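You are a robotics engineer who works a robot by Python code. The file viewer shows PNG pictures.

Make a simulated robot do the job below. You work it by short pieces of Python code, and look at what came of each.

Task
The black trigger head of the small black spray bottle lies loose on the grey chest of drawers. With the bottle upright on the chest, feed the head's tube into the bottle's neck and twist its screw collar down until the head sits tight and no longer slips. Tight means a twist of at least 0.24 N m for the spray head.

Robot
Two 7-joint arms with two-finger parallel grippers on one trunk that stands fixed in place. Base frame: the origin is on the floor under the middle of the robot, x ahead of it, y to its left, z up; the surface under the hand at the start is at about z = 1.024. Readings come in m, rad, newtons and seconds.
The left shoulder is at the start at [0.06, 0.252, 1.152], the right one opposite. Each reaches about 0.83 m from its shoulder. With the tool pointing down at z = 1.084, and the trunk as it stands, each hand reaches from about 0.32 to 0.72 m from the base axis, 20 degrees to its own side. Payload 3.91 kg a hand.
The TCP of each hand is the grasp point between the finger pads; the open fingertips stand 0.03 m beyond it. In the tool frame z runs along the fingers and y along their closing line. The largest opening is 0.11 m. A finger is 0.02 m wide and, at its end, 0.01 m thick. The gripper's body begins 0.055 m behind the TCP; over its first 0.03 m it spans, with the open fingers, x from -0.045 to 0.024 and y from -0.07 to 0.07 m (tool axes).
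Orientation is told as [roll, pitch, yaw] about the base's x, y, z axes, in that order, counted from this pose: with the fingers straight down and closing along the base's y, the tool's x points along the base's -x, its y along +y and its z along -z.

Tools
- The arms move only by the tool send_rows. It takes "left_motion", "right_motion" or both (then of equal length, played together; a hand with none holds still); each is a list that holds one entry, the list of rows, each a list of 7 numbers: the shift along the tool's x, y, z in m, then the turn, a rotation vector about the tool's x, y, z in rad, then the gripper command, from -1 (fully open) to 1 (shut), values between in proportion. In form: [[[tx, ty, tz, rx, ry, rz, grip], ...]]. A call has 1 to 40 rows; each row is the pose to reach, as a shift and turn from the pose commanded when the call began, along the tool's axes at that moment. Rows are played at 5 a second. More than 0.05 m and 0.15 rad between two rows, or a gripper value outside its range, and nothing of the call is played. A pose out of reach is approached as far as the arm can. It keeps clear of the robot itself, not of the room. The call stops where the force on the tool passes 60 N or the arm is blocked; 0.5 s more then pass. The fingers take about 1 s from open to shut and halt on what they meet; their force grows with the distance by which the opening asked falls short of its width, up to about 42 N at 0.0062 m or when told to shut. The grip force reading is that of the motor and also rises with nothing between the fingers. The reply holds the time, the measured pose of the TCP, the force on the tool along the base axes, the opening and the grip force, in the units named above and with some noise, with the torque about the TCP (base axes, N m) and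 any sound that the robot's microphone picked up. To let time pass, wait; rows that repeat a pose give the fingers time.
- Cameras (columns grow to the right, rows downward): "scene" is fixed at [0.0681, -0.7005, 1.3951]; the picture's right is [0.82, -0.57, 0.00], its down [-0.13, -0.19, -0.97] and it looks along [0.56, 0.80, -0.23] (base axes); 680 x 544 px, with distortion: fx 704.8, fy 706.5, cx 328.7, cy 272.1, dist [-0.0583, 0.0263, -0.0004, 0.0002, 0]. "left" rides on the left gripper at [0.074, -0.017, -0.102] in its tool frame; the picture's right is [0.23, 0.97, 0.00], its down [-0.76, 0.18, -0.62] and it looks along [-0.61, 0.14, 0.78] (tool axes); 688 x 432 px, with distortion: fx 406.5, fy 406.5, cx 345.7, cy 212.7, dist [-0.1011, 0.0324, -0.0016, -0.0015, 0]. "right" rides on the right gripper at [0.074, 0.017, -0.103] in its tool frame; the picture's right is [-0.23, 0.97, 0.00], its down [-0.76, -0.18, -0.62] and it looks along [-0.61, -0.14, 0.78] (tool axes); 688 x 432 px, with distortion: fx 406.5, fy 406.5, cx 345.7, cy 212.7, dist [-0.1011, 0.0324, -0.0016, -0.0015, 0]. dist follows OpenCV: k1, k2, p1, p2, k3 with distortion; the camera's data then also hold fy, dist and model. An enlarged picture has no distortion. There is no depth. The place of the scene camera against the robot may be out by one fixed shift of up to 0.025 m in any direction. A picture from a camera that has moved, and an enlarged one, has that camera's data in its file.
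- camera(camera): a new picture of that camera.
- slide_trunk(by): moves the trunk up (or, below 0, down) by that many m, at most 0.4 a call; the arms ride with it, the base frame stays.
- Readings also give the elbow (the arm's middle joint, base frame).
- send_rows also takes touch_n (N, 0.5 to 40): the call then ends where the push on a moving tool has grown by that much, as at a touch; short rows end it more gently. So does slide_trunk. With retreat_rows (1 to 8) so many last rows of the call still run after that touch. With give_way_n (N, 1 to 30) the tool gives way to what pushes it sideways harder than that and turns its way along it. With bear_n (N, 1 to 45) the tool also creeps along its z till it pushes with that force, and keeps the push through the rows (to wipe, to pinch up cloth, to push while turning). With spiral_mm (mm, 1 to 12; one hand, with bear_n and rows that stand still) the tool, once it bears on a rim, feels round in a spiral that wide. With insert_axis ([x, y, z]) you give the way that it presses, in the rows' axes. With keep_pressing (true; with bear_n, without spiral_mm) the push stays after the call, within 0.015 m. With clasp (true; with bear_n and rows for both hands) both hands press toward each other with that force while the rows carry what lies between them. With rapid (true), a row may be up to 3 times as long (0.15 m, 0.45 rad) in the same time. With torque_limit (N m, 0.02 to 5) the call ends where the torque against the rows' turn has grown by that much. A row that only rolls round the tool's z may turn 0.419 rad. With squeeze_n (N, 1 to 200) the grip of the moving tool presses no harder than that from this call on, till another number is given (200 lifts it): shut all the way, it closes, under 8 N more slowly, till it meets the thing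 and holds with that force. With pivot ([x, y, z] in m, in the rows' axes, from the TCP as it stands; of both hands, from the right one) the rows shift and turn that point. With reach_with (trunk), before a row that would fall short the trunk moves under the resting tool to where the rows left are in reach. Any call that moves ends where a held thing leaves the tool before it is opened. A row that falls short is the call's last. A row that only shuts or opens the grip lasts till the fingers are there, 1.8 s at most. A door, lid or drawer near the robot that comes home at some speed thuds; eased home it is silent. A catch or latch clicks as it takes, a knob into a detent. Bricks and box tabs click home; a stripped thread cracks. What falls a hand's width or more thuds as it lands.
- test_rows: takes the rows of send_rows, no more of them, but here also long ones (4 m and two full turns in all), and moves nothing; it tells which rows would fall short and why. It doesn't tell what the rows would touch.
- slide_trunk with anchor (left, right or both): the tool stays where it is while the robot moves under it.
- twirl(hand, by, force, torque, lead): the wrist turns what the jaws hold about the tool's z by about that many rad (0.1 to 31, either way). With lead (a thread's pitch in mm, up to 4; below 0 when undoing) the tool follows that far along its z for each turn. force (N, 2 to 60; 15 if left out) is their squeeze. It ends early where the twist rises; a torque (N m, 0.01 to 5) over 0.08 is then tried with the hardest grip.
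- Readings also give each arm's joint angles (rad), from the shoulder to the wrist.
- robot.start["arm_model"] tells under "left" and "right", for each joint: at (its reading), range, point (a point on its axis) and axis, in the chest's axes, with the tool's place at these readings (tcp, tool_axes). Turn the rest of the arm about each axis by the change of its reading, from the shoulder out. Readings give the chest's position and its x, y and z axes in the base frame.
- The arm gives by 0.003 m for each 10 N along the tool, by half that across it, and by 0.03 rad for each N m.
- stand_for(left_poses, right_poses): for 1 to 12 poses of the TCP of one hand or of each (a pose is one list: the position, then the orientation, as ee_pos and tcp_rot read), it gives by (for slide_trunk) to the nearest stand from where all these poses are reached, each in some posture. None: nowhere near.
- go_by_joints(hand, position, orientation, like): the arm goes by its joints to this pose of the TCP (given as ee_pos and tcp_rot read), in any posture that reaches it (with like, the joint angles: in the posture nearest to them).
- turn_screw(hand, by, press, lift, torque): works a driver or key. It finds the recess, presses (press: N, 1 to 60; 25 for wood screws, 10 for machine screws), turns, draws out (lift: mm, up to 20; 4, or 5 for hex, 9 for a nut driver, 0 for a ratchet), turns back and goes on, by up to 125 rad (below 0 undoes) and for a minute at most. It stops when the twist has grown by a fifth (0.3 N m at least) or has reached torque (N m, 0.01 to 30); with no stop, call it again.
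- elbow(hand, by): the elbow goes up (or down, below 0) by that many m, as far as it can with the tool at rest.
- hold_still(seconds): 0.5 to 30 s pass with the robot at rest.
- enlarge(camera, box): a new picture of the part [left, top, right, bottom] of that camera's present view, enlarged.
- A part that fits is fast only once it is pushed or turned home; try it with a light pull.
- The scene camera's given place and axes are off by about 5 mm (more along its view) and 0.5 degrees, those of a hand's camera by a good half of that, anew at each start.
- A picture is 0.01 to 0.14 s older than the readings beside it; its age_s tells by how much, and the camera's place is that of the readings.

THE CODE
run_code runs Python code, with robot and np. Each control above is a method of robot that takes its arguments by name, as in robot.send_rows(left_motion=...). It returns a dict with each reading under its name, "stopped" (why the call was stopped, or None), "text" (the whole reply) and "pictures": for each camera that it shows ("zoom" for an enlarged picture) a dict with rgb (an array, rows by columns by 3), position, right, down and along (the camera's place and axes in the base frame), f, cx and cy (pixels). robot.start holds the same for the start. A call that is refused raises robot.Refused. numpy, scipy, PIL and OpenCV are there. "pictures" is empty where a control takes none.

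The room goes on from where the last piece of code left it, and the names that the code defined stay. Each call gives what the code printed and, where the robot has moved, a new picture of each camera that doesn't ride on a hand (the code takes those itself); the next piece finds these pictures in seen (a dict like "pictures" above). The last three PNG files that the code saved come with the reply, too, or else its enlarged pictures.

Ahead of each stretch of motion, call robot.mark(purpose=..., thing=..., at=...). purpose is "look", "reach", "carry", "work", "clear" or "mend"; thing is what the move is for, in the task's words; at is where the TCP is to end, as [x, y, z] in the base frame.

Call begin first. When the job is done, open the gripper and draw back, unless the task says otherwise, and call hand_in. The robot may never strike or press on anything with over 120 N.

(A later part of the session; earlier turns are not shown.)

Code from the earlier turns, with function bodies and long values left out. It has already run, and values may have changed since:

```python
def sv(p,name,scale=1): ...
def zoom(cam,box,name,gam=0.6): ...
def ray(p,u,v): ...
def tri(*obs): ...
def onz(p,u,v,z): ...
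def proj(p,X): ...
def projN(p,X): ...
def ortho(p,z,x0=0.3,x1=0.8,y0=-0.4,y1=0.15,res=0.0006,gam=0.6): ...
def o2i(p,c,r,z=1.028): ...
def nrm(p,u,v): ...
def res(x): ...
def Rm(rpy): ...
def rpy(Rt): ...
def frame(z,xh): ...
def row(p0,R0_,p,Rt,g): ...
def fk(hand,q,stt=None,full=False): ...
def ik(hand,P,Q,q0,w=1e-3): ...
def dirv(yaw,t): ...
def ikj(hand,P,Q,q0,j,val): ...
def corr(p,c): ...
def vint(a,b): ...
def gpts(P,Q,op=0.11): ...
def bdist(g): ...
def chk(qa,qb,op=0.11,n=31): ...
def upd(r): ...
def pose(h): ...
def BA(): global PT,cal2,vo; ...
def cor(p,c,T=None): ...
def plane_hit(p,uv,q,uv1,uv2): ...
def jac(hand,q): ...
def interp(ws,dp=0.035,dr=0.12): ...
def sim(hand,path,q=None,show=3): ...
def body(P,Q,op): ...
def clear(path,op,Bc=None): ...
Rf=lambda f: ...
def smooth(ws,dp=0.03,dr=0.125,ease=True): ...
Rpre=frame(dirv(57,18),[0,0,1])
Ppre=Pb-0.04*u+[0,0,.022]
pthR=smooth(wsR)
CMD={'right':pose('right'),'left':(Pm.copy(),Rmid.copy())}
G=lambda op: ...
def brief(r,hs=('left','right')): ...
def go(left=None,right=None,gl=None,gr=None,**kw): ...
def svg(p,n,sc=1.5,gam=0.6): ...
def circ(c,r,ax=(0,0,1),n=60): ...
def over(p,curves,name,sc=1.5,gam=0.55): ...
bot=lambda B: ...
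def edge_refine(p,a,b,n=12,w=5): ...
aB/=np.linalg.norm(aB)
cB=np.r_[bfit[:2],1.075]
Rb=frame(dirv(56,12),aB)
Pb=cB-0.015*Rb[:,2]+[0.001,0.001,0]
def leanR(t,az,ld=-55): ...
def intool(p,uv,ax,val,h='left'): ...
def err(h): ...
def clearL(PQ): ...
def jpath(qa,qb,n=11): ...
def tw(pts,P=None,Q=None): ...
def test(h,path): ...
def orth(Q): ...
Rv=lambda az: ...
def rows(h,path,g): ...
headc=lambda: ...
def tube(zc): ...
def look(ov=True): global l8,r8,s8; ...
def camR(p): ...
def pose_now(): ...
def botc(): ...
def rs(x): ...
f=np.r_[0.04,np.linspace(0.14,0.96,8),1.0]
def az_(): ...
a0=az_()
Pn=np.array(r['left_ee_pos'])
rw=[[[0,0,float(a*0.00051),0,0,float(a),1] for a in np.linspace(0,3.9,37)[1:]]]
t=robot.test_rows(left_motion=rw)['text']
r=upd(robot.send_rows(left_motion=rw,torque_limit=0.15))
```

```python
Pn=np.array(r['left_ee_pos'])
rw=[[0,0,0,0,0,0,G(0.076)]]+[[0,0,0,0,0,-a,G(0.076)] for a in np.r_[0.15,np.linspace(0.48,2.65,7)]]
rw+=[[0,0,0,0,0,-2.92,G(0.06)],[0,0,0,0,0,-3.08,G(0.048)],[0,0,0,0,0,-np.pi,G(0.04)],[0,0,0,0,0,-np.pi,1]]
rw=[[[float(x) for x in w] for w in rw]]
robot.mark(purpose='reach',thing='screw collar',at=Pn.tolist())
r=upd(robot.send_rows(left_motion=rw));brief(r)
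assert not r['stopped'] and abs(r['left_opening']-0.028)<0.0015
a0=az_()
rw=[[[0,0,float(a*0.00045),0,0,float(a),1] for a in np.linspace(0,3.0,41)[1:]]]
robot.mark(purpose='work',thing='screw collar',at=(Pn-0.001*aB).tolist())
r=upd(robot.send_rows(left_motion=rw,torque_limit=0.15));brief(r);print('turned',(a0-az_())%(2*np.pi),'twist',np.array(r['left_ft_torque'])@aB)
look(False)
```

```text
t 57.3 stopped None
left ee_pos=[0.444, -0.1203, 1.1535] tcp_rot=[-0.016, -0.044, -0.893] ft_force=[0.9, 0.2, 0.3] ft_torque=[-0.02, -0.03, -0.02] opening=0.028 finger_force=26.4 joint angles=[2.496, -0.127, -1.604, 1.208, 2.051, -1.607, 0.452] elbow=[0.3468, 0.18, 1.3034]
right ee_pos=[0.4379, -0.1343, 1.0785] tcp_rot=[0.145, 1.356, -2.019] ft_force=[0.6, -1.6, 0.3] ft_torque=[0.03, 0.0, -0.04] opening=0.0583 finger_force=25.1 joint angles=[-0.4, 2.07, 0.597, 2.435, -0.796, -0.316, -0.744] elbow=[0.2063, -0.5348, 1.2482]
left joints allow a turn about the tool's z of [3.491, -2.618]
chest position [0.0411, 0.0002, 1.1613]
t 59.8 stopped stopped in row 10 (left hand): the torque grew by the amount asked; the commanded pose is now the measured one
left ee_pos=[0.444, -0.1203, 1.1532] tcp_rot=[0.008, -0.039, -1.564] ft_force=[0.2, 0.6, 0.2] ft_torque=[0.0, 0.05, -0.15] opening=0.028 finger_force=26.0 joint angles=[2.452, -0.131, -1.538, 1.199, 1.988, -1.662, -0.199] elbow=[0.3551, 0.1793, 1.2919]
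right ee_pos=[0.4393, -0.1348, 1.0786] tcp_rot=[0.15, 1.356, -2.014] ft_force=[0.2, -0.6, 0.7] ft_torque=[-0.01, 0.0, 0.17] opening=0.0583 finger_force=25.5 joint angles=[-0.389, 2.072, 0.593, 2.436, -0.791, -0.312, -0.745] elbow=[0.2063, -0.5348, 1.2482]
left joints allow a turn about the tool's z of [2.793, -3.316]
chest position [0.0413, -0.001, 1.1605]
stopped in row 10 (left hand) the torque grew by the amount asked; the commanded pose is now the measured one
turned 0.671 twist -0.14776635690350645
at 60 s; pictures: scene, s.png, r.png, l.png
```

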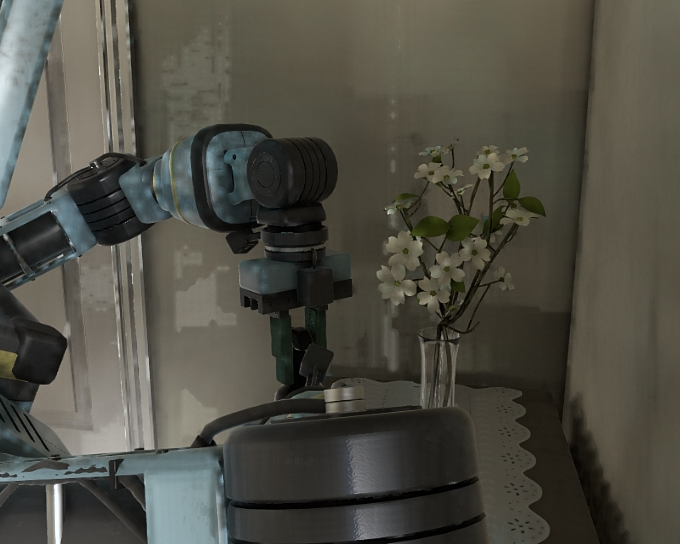

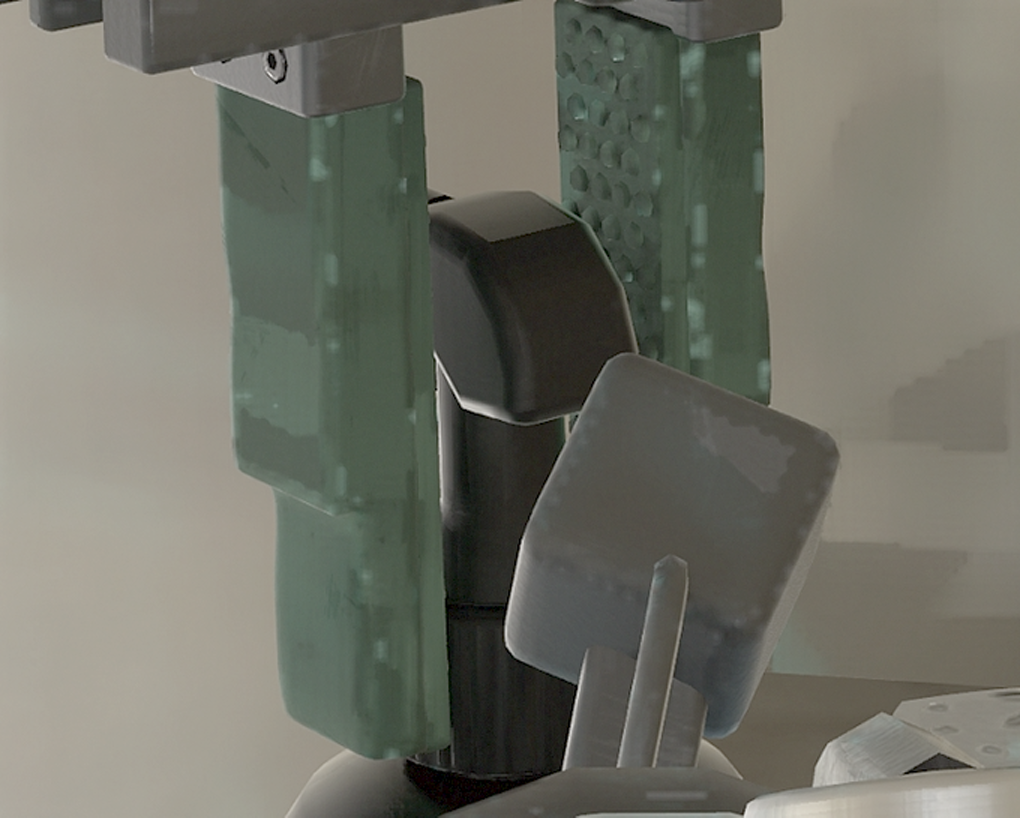

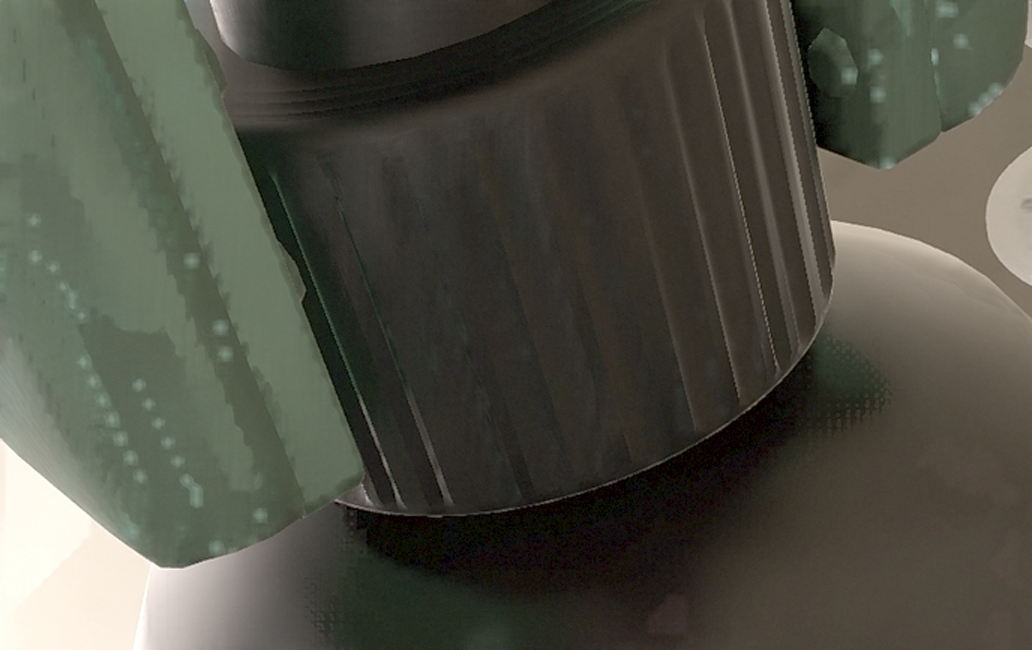

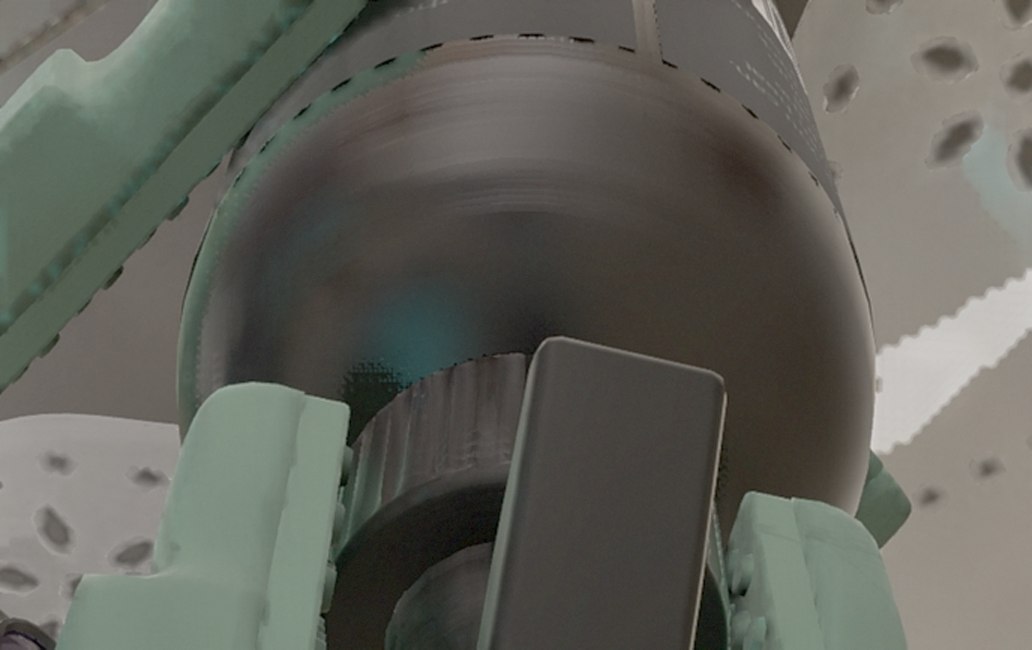

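```python
robot.mark(purpose='work',thing='screw collar',at=list(r['left_ee_pos']))
a1_=az_();l_before=l8
def twist(r):
    tl=np.array(r['left_ft_torque'])@aB
    tr=-(np.array(r['right_ft_torque'])+np.cross(np.array(r['right_ee_pos'])-cB,r['right_ft_force']))@aB
    return tl,tr
tl=-0.15
for i in range(14):
    st_=0.025 if tl<0.2 else 0.016
    r=upd(robot.send_rows(left_motion=[[[0,0,0,0,0,st_/2,1],[0,0,0,0,0,st_,1]]]))
    tl,tr=twist(r);print(i,r['clock'],'turn %.3f'%(a1_-az_()),'L %.3f R %.3f'%(tl,tr),r['stopped'],[(k,v) for k,v in r.items() if 'sound' in k or 'hear' in k])
    if r['stopped'] or (tl+tr)/2>=0.30 or tl>0.34: break
brief(r);look(False)
```

```text
0 60.5 turn 0.015 L 0.161 R 0.155 None []
1 61.1 turn 0.033 L 0.209 R 0.196 None []
2 61.7 turn 0.053 L 0.209 R 0.259 None []
3 62.2 turn 0.063 L 0.239 R 0.218 None []
4 62.6 turn 0.079 L 0.248 R 0.279 None []
5 63.1 turn 0.095 L 0.268 R 0.279 None []
6 63.6 turn 0.111 L 0.279 R 0.302 None []
7 64.3 turn 0.131 L 0.309 R 0.323 None []
t 64.3 stopped None
left ee_pos=[0.4445, -0.1206, 1.1532] tcp_rot=[0.013, -0.036, -1.695] ft_force=[0.6, 0.1, -1.0] ft_torque=[0.03, 0.0, 0.31] opening=0.028 finger_force=27.0 joint angles=[2.438, -0.134, -1.518, 1.194, 1.969, -1.676, -0.326] elbow=[0.3549, 0.1788, 1.2882]
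right ee_pos=[0.4395, -0.135, 1.0786] tcp_rot=[0.15, 1.353, -2.03] ft_force=[-0.9, 0.4, 0.6] ft_torque=[0.04, 0.03, -0.31] opening=0.0583 finger_force=25.0 joint angles=[-0.374, 2.084, 0.574, 2.443, -0.768, -0.337, -0.757] elbow=[0.2061, -0.535, 1.255]
left joints allow a turn about the tool's z of [2.618, -3.491]
chest position [0.0412, -0.0009, 1.1605]
at 64 s; pictures: scene, s.png, r.png, l.png
```

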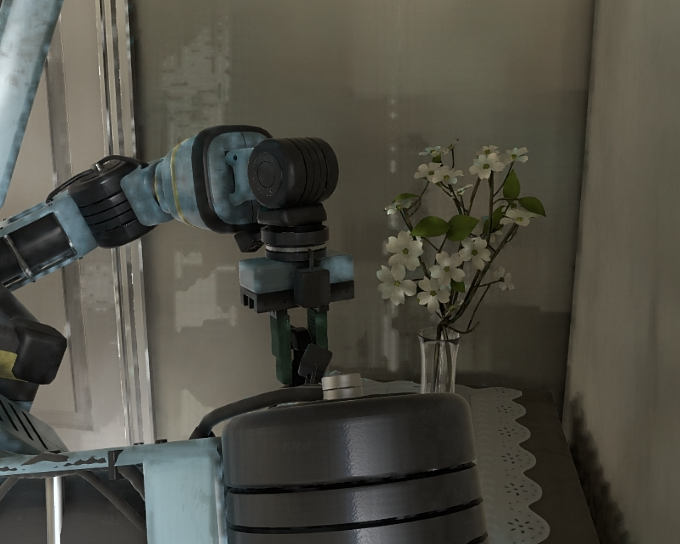

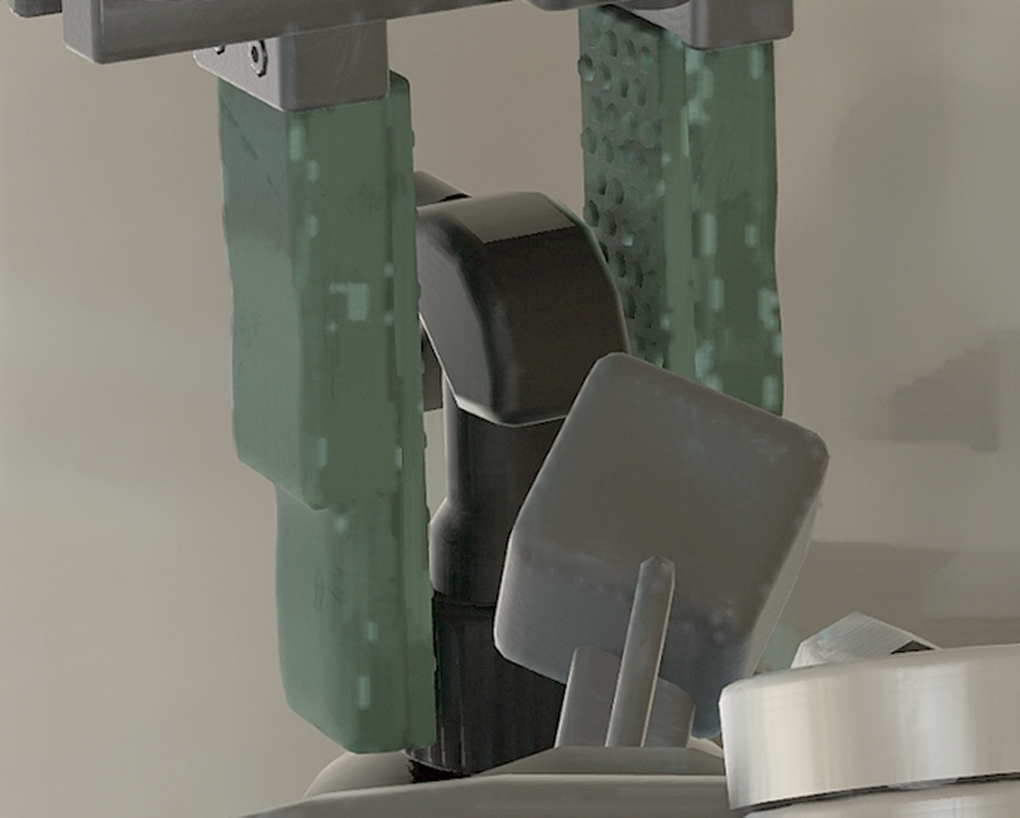

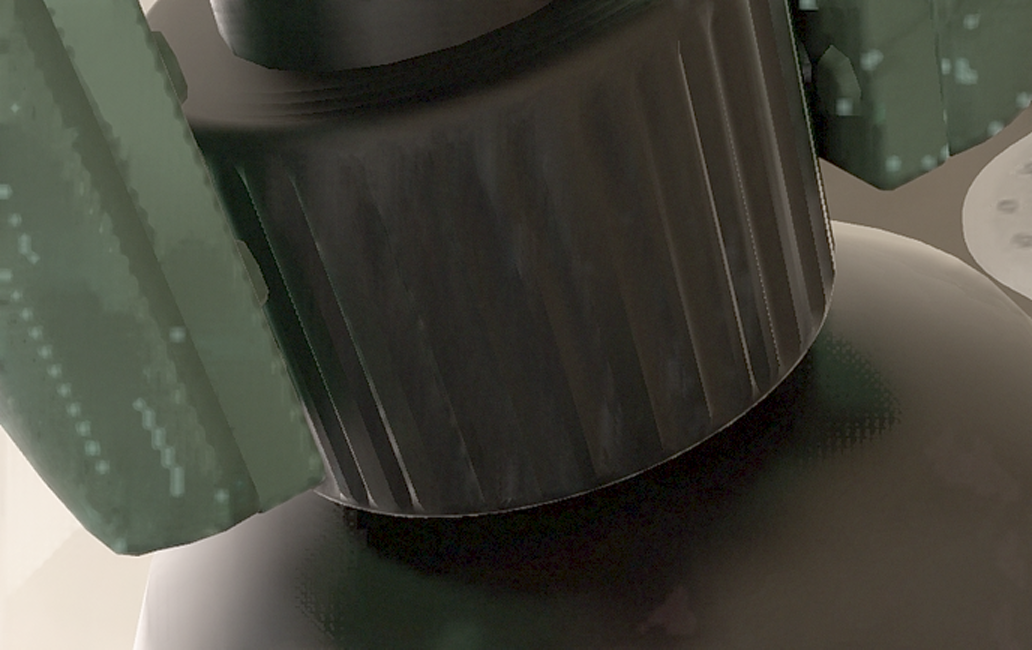

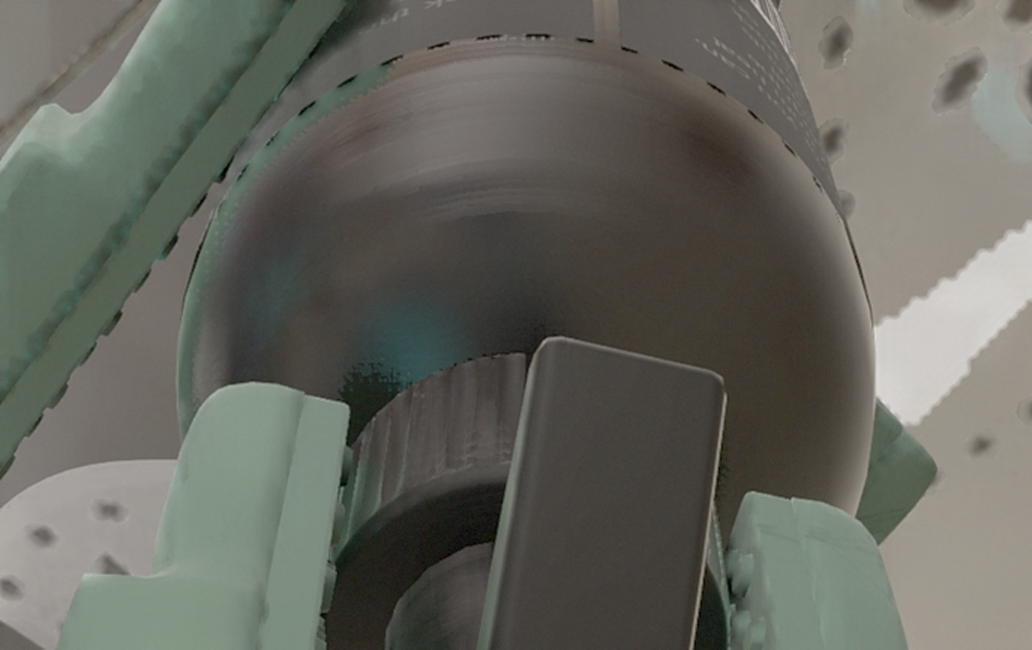

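```python
r=upd(robot.send_rows(left_motion=[[[0,0,0,0,0,a,1] for a in (0.01,0.02,0.03)]]))
print(twist(r),a1_-az_());print(r['text'])
pl,Rl=pose('left');pr,Rr_=pose('right');CMD['left']=(pl,Rl);CMD['right']=(pr,Rr_)
az=np.degrees(az_())
pL_=smooth([(pl,Rl),(pl+0.032*aB,Rl),(pl+0.07*aB+[-0.003,0.006,0],leanR(83,az)),(np.array([0.425,-0.06,1.275]),leanR(78,az))],dp=0.02)
test('left',pL_);sim('left',pL_,show=2)
for P,Q in pL_: print(Rl.T@(P+0.03*Q[:,2]-pl),clearL((P,Q)))
pR_=smooth([(pr,Rr_),(Ppre,Rpre),(np.array([0.375,-0.19,1.125]),frame(dirv(60,26),[0,0,1]))],dp=0.02)
test('right',pR_);clear(pR_,0.085);sim('right',pR_,show=2)
```

```text
(np.float64(0.3489599904945481), np.float64(0.3322359623798794)) 0.15399999999999991
clock: 65.1
left_ee_pos: [0.4445, -0.1207, 1.1532]
left_tcp_rot: [0.012, -0.036, -1.718]
left_ft_force: [0.0, 0.6, 0.7]
left_ft_torque: [-0.01, -0.02, 0.35]
left_opening: 0.028
left_finger_force: 26.4
left_joint angles: [2.435, -0.134, -1.515, 1.192, 1.965, -1.679, -0.351]
left_elbow: [0.3557, 0.1774, 1.2873]
right_ee_pos: [0.4396, -0.1351, 1.0786]
right_tcp_rot: [0.15, 1.353, -2.03]
right_ft_force: [-0.8, 0.3, 0.4]
right_ft_torque: [0.01, 0.0, -0.32]
right_opening: 0.0583
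right_finger_force: 25.1
right_joint angles: [-0.374, 2.084, 0.572, 2.443, -0.766, -0.339, -0.759]
right_elbow: [0.2065, -0.5333, 1.2575]
left joints allow a turn about the tool's z of: [2.618, -3.491]
trunk travel left (down, up): [-0.414, 0.1]
chest position: [0.0412, -0.0008, 1.1605]
chest axes: [[0.9039, 0.0, -0.4278], [0.0, 1.0, 0.0], [0.4278, 0.0, 0.9039]]
every row is in reach
0 [ 0.4445 -0.1205  1.1623] [ 2.45 -0.14 -1.51  1.17  1.97 -1.7  -0.36] elb [0.354 0.175 1.291] 0.529 wr [ 0.443 -0.114  1.352] e 0.0
2 [ 0.4433 -0.118   1.1989] [ 2.5  -0.14 -1.47  1.13  2.   -1.74 -0.38] elb [0.345 0.175 1.308] 0.52 wr [ 0.439 -0.108  1.389] e 0.0
4 [ 0.4388 -0.1068  1.2325] [ 2.55 -0.07 -1.43  1.19  1.99 -1.71 -0.35] elb [0.34  0.197 1.325] 0.537 wr [ 0.423 -0.085  1.421] e 0.0
6 [ 0.4315 -0.0826  1.2584] [ 2.58  0.01 -1.39  1.27  2.01 -1.72 -0.34] elb [0.337 0.225 1.336] 0.562 wr [ 0.411 -0.054  1.445] e 0.0
8 [ 0.425 -0.06   1.275] [ 2.6   0.08 -1.36  1.34  2.02 -1.73 -0.32] elb [0.334 0.249 1.343] 0.583 wr [ 0.402 -0.028  1.461] e 0.0
[-0.0001  0.      0.0209] flow 0.014 vase 0.070 bottle 0.000 top -0.018 right 0.019
[ 0.0001 -0.0002  0.0027] flow -0.001 vase 0.071 bottle 0.000 top 0.000 right 0.030
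[ 0.0005 -0.0005 -0.0158] flow -0.002 vase 0.074 bottle 0.000 top 0.019 right 0.029
[ 0.0025 -0.0014 -0.0338] flow 0.005 vase 0.085 bottle 0.000 top 0.037 right 0.026
[ 0.008 -0.004 -0.05 ] flow 0.013 vase 0.101 bottle 0.000 top 0.053 right 0.027
[ 0.0172 -0.0083 -0.0642] flow 0.025 vase 0.119 bottle 0.000 top 0.068 right 0.030
[ 0.0291 -0.0137 -0.0769] flow 0.042 vase 0.139 bottle 0.000 top 0.080 right 0.031
[ 0.0424 -0.0197 -0.0888] flow 0.062 vase 0.159 bottle 0.004 top 0.092 right 0.038
[ 0.0493 -0.0228 -0.0946] flow 0.072 vase 0.170 bottle 0.010 top 0.097 right 0.044
right hand would fall short: row 5, 6 (row 5: joint 4 at its end (1 is at the shoulder); short by 0.011 m and 0.035 rad; the last pose is in reach with the trunk moved by -0.05 m; with reach_with the robot looks for a place from which the rows are in reach)
0 [ 0.4338 -0.1415  1.0831] flow 0.044 vase 0.030 bottle 0.009 top 0.020
1 [ 0.422  -0.1541  1.0921] flow 0.036 vase 0.033 bottle 0.013 top 0.033
2 [ 0.4096 -0.1657  1.1012] flow 0.033 vase 0.036 bottle 0.018 top 0.046
3 [ 0.3962 -0.176   1.1106] flow 0.035 vase 0.043 bottle 0.024 top 0.059
4 [ 0.3821 -0.1854  1.1202] flow 0.037 vase 0.052 bottle 0.033 top 0.069
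5 [ 0.375 -0.19   1.125] flow 0.039 vase 0.058 bottle 0.038 top 0.073
0 [ 0.4338 -0.1415  1.0831] [-0.31  2.06  0.54  2.45 -0.74 -0.29 -0.76] elb [ 0.195 -0.539  1.259] -0.344 wr [ 0.329 -0.293  1.127] e 0.0
2 [ 0.4096 -0.1657  1.1012] [ 0.01  1.99  0.33  2.5  -0.64 -0.08 -0.77] elb [ 0.145 -0.553  1.271] -0.407 wr [ 0.312 -0.317  1.161] e 0.0
4 [ 0.3821 -0.1854  1.1202] [ 0.37  2.    0.11  2.51 -0.55  0.14 -0.77] elb [ 0.099 -0.555  1.29 ] -0.455 wr [ 0.297 -0.335  1.199] e 0.0031
5 [ 0.375 -0.19   1.125] [ 0.45  2.02  0.05  2.51 -0.48  0.19 -0.82] elb [ 0.088 -0.553  1.297] -0.465 wr [ 0.293 -0.339  1.209] e 0.0041
at 65 s; pictures: scene
```

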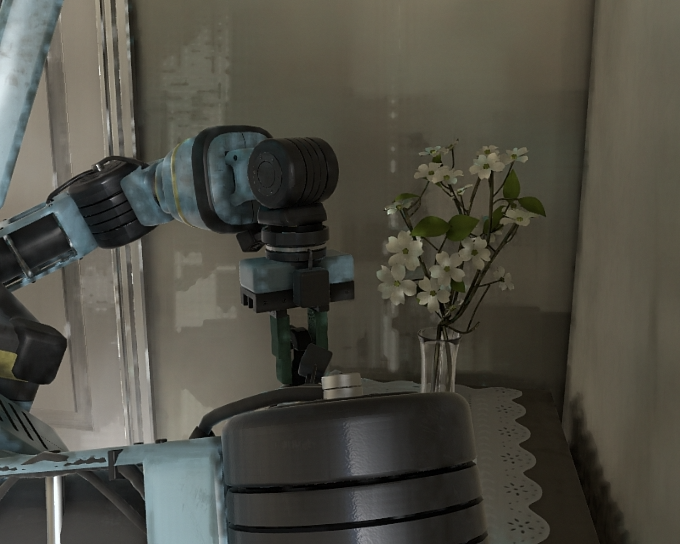

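```python
robot.mark(purpose='clear',thing='black trigger head',at=pL_[-1][0].tolist())
r=go(left=[(pl,Rl)]+pL_,gl=[G(0.055)]+list(np.linspace(G(0.06),G(0.09),len(pL_))))
assert not r['stopped']
CMD['right']=(Pb,Rb)
pR_=smooth([(Pb,Rb),(Ppre,Rpre),pthR[16],pthR[13]],dp=0.022)
assert 'every' in test('right',pR_);clear(pR_,0.09)
robot.mark(purpose='clear',thing='small black spray bottle',at=pR_[-1][0].tolist())
r=go(right=[(Pb,Rb)]+pR_,gr=[G(0.08)]+[G(0.09)]*len(pR_))
svg(robot.camera(camera='right')['pictures']['right'],'r.png');svg(robot.camera(camera='left')['pictures']['left'],'l.png')
sf=zoom('scene',[230,290,400,426],'s.png',0.6)
```

```text
t 68.0 stopped None
left ee_pos=[0.4268, -0.0588, 1.275] tcp_rot=[0.149, -0.154, -1.747] ft_force=[-0.6, 0.0, 0.0] ft_torque=[-0.01, 0.0, 0.02] opening=0.0899 finger_force=0.0 joint angles=[2.604, 0.086, -1.365, 1.339, 2.026, -1.724, -0.344] elbow=[0.3338, 0.2527, 1.3433]
right ee_pos=[0.4393, -0.1348, 1.0786] tcp_rot=[0.149, 1.355, -2.015] ft_force=[-0.7, -0.6, 0.0] ft_torque=[-0.02, 0.02, 0.02] opening=0.0583 finger_force=24.7 joint angles=[-0.379, 2.077, 0.585, 2.44, -0.78, -0.323, -0.75] elbow=[0.2049, -0.5375, 1.2521]
left joints allow a turn about the tool's z of [2.618, -3.491]
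chest position [0.0414, -0.0009, 1.1601]
every row is in reach
0 [ 0.4329 -0.1404  1.0832] flow 0.044 vase 0.030 bottle 0.013 top 0.021
1 [ 0.4214 -0.1549  1.0932] flow 0.035 vase 0.033 bottle 0.016 top 0.035
2 [ 0.407  -0.1672  1.1024] flow 0.034 vase 0.037 bottle 0.020 top 0.047
3 [ 0.3895 -0.1768  1.1106] flow 0.043 vase 0.048 bottle 0.022 top 0.054
4 [ 0.3717 -0.1845  1.1186] flow 0.056 vase 0.059 bottle 0.027 top 0.060
5 [ 0.3566 -0.1914  1.1272] flow 0.056 vase 0.065 bottle 0.033 top 0.068
6 [ 0.3447 -0.1981  1.1365] flow 0.051 vase 0.070 bottle 0.041 top 0.078
7 [ 0.3347 -0.2046  1.1461] flow 0.049 vase 0.073 bottle 0.052 top 0.090
8 [ 0.3301 -0.2078  1.1511] flow 0.050 vase 0.075 bottle 0.058 top 0.094
t 70.7 stopped None
left ee_pos=[0.4265, -0.0588, 1.2746] tcp_rot=[0.148, -0.151, -1.747] ft_force=[-0.1, 0.5, -0.2] ft_torque=[-0.03, 0.0, 0.03] opening=0.0899 finger_force=0.0 joint angles=[2.604, 0.086, -1.365, 1.339, 2.026, -1.723, -0.342] elbow=[0.332, 0.2509, 1.3407]
right ee_pos=[0.3285, -0.2089, 1.1541] tcp_rot=[0.497, 0.887, -1.176] ft_force=[0.1, -0.3, -0.6] ft_torque=[0.01, 0.03, -0.02] opening=0.0906 finger_force=0.0 joint angles=[0.609, 1.744, 0.185, 2.424, -0.637, 0.826, -1.051] elbow=[0.0795, -0.5823, 1.2175]
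right joints allow a turn about the tool's z of [5.236, -2.094]
chest position [0.0414, -0.0007, 1.1601]
at 71 s; pictures: scene, r.png, l.png, s.png
```

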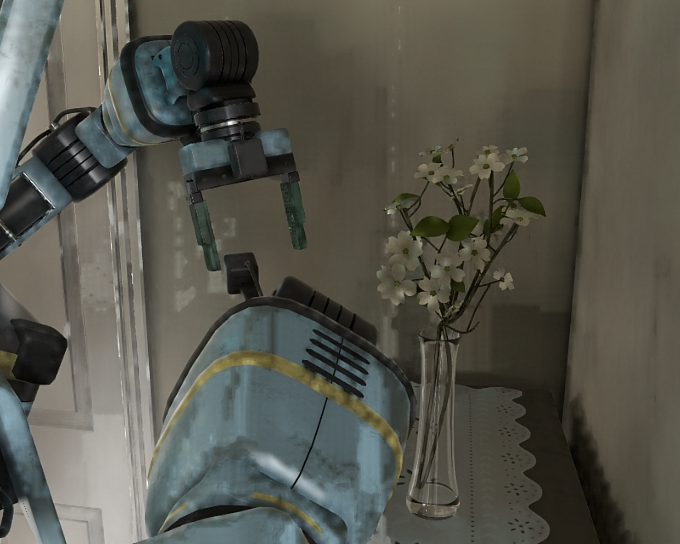

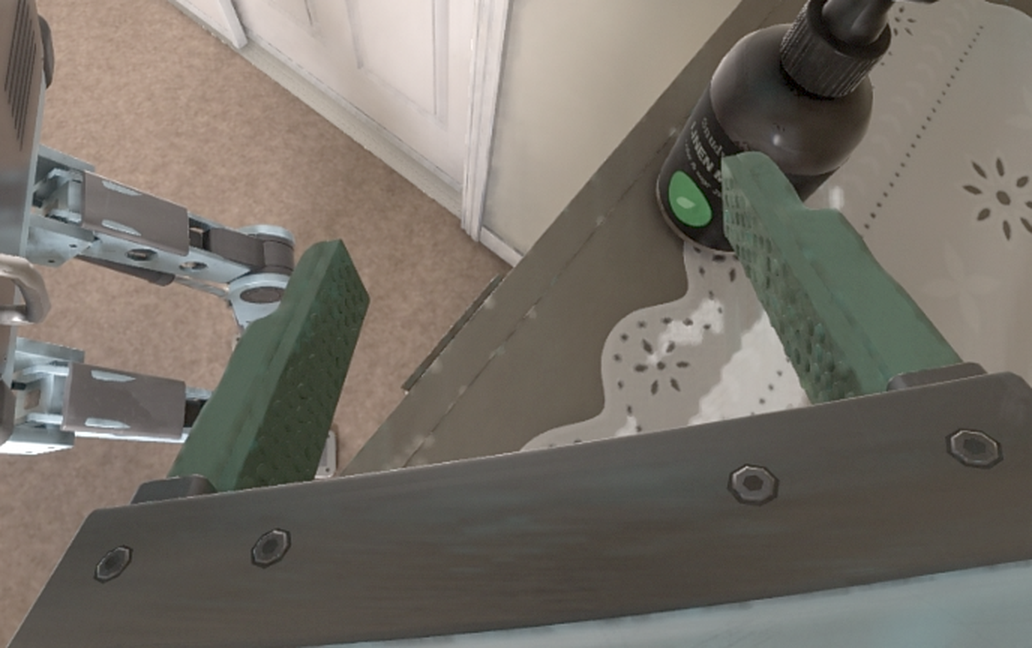

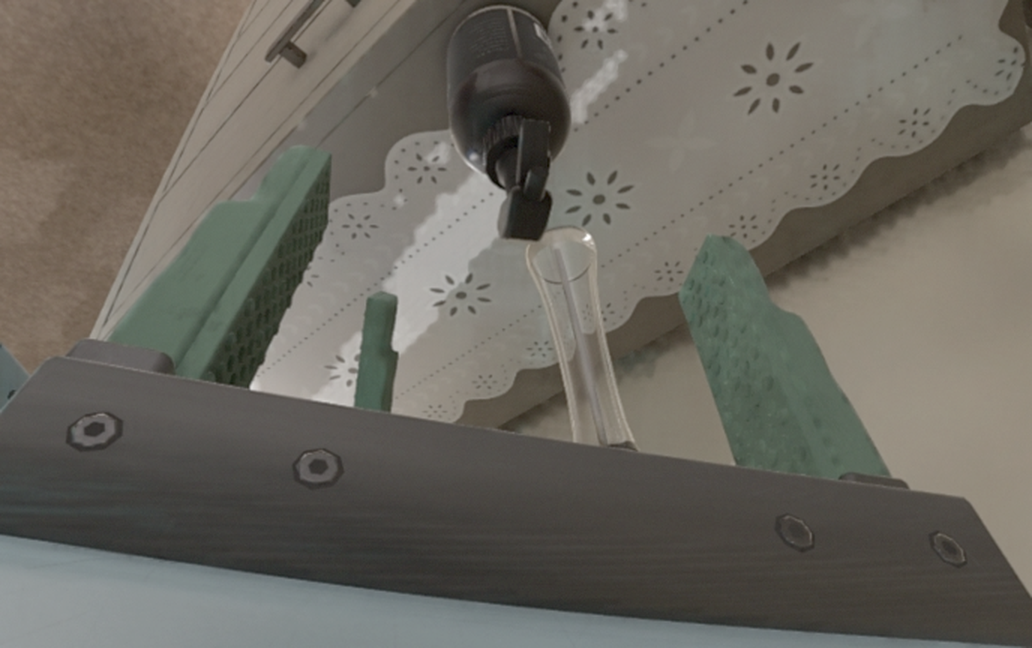

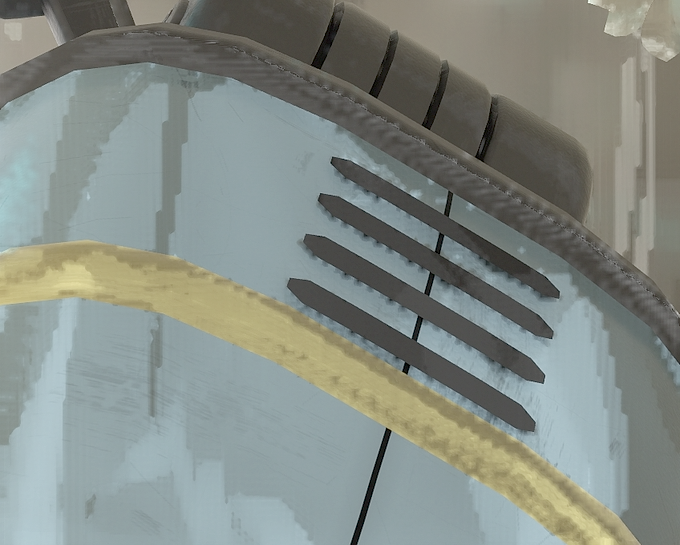

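Request:
hand_in()

```text
Handed in.
```

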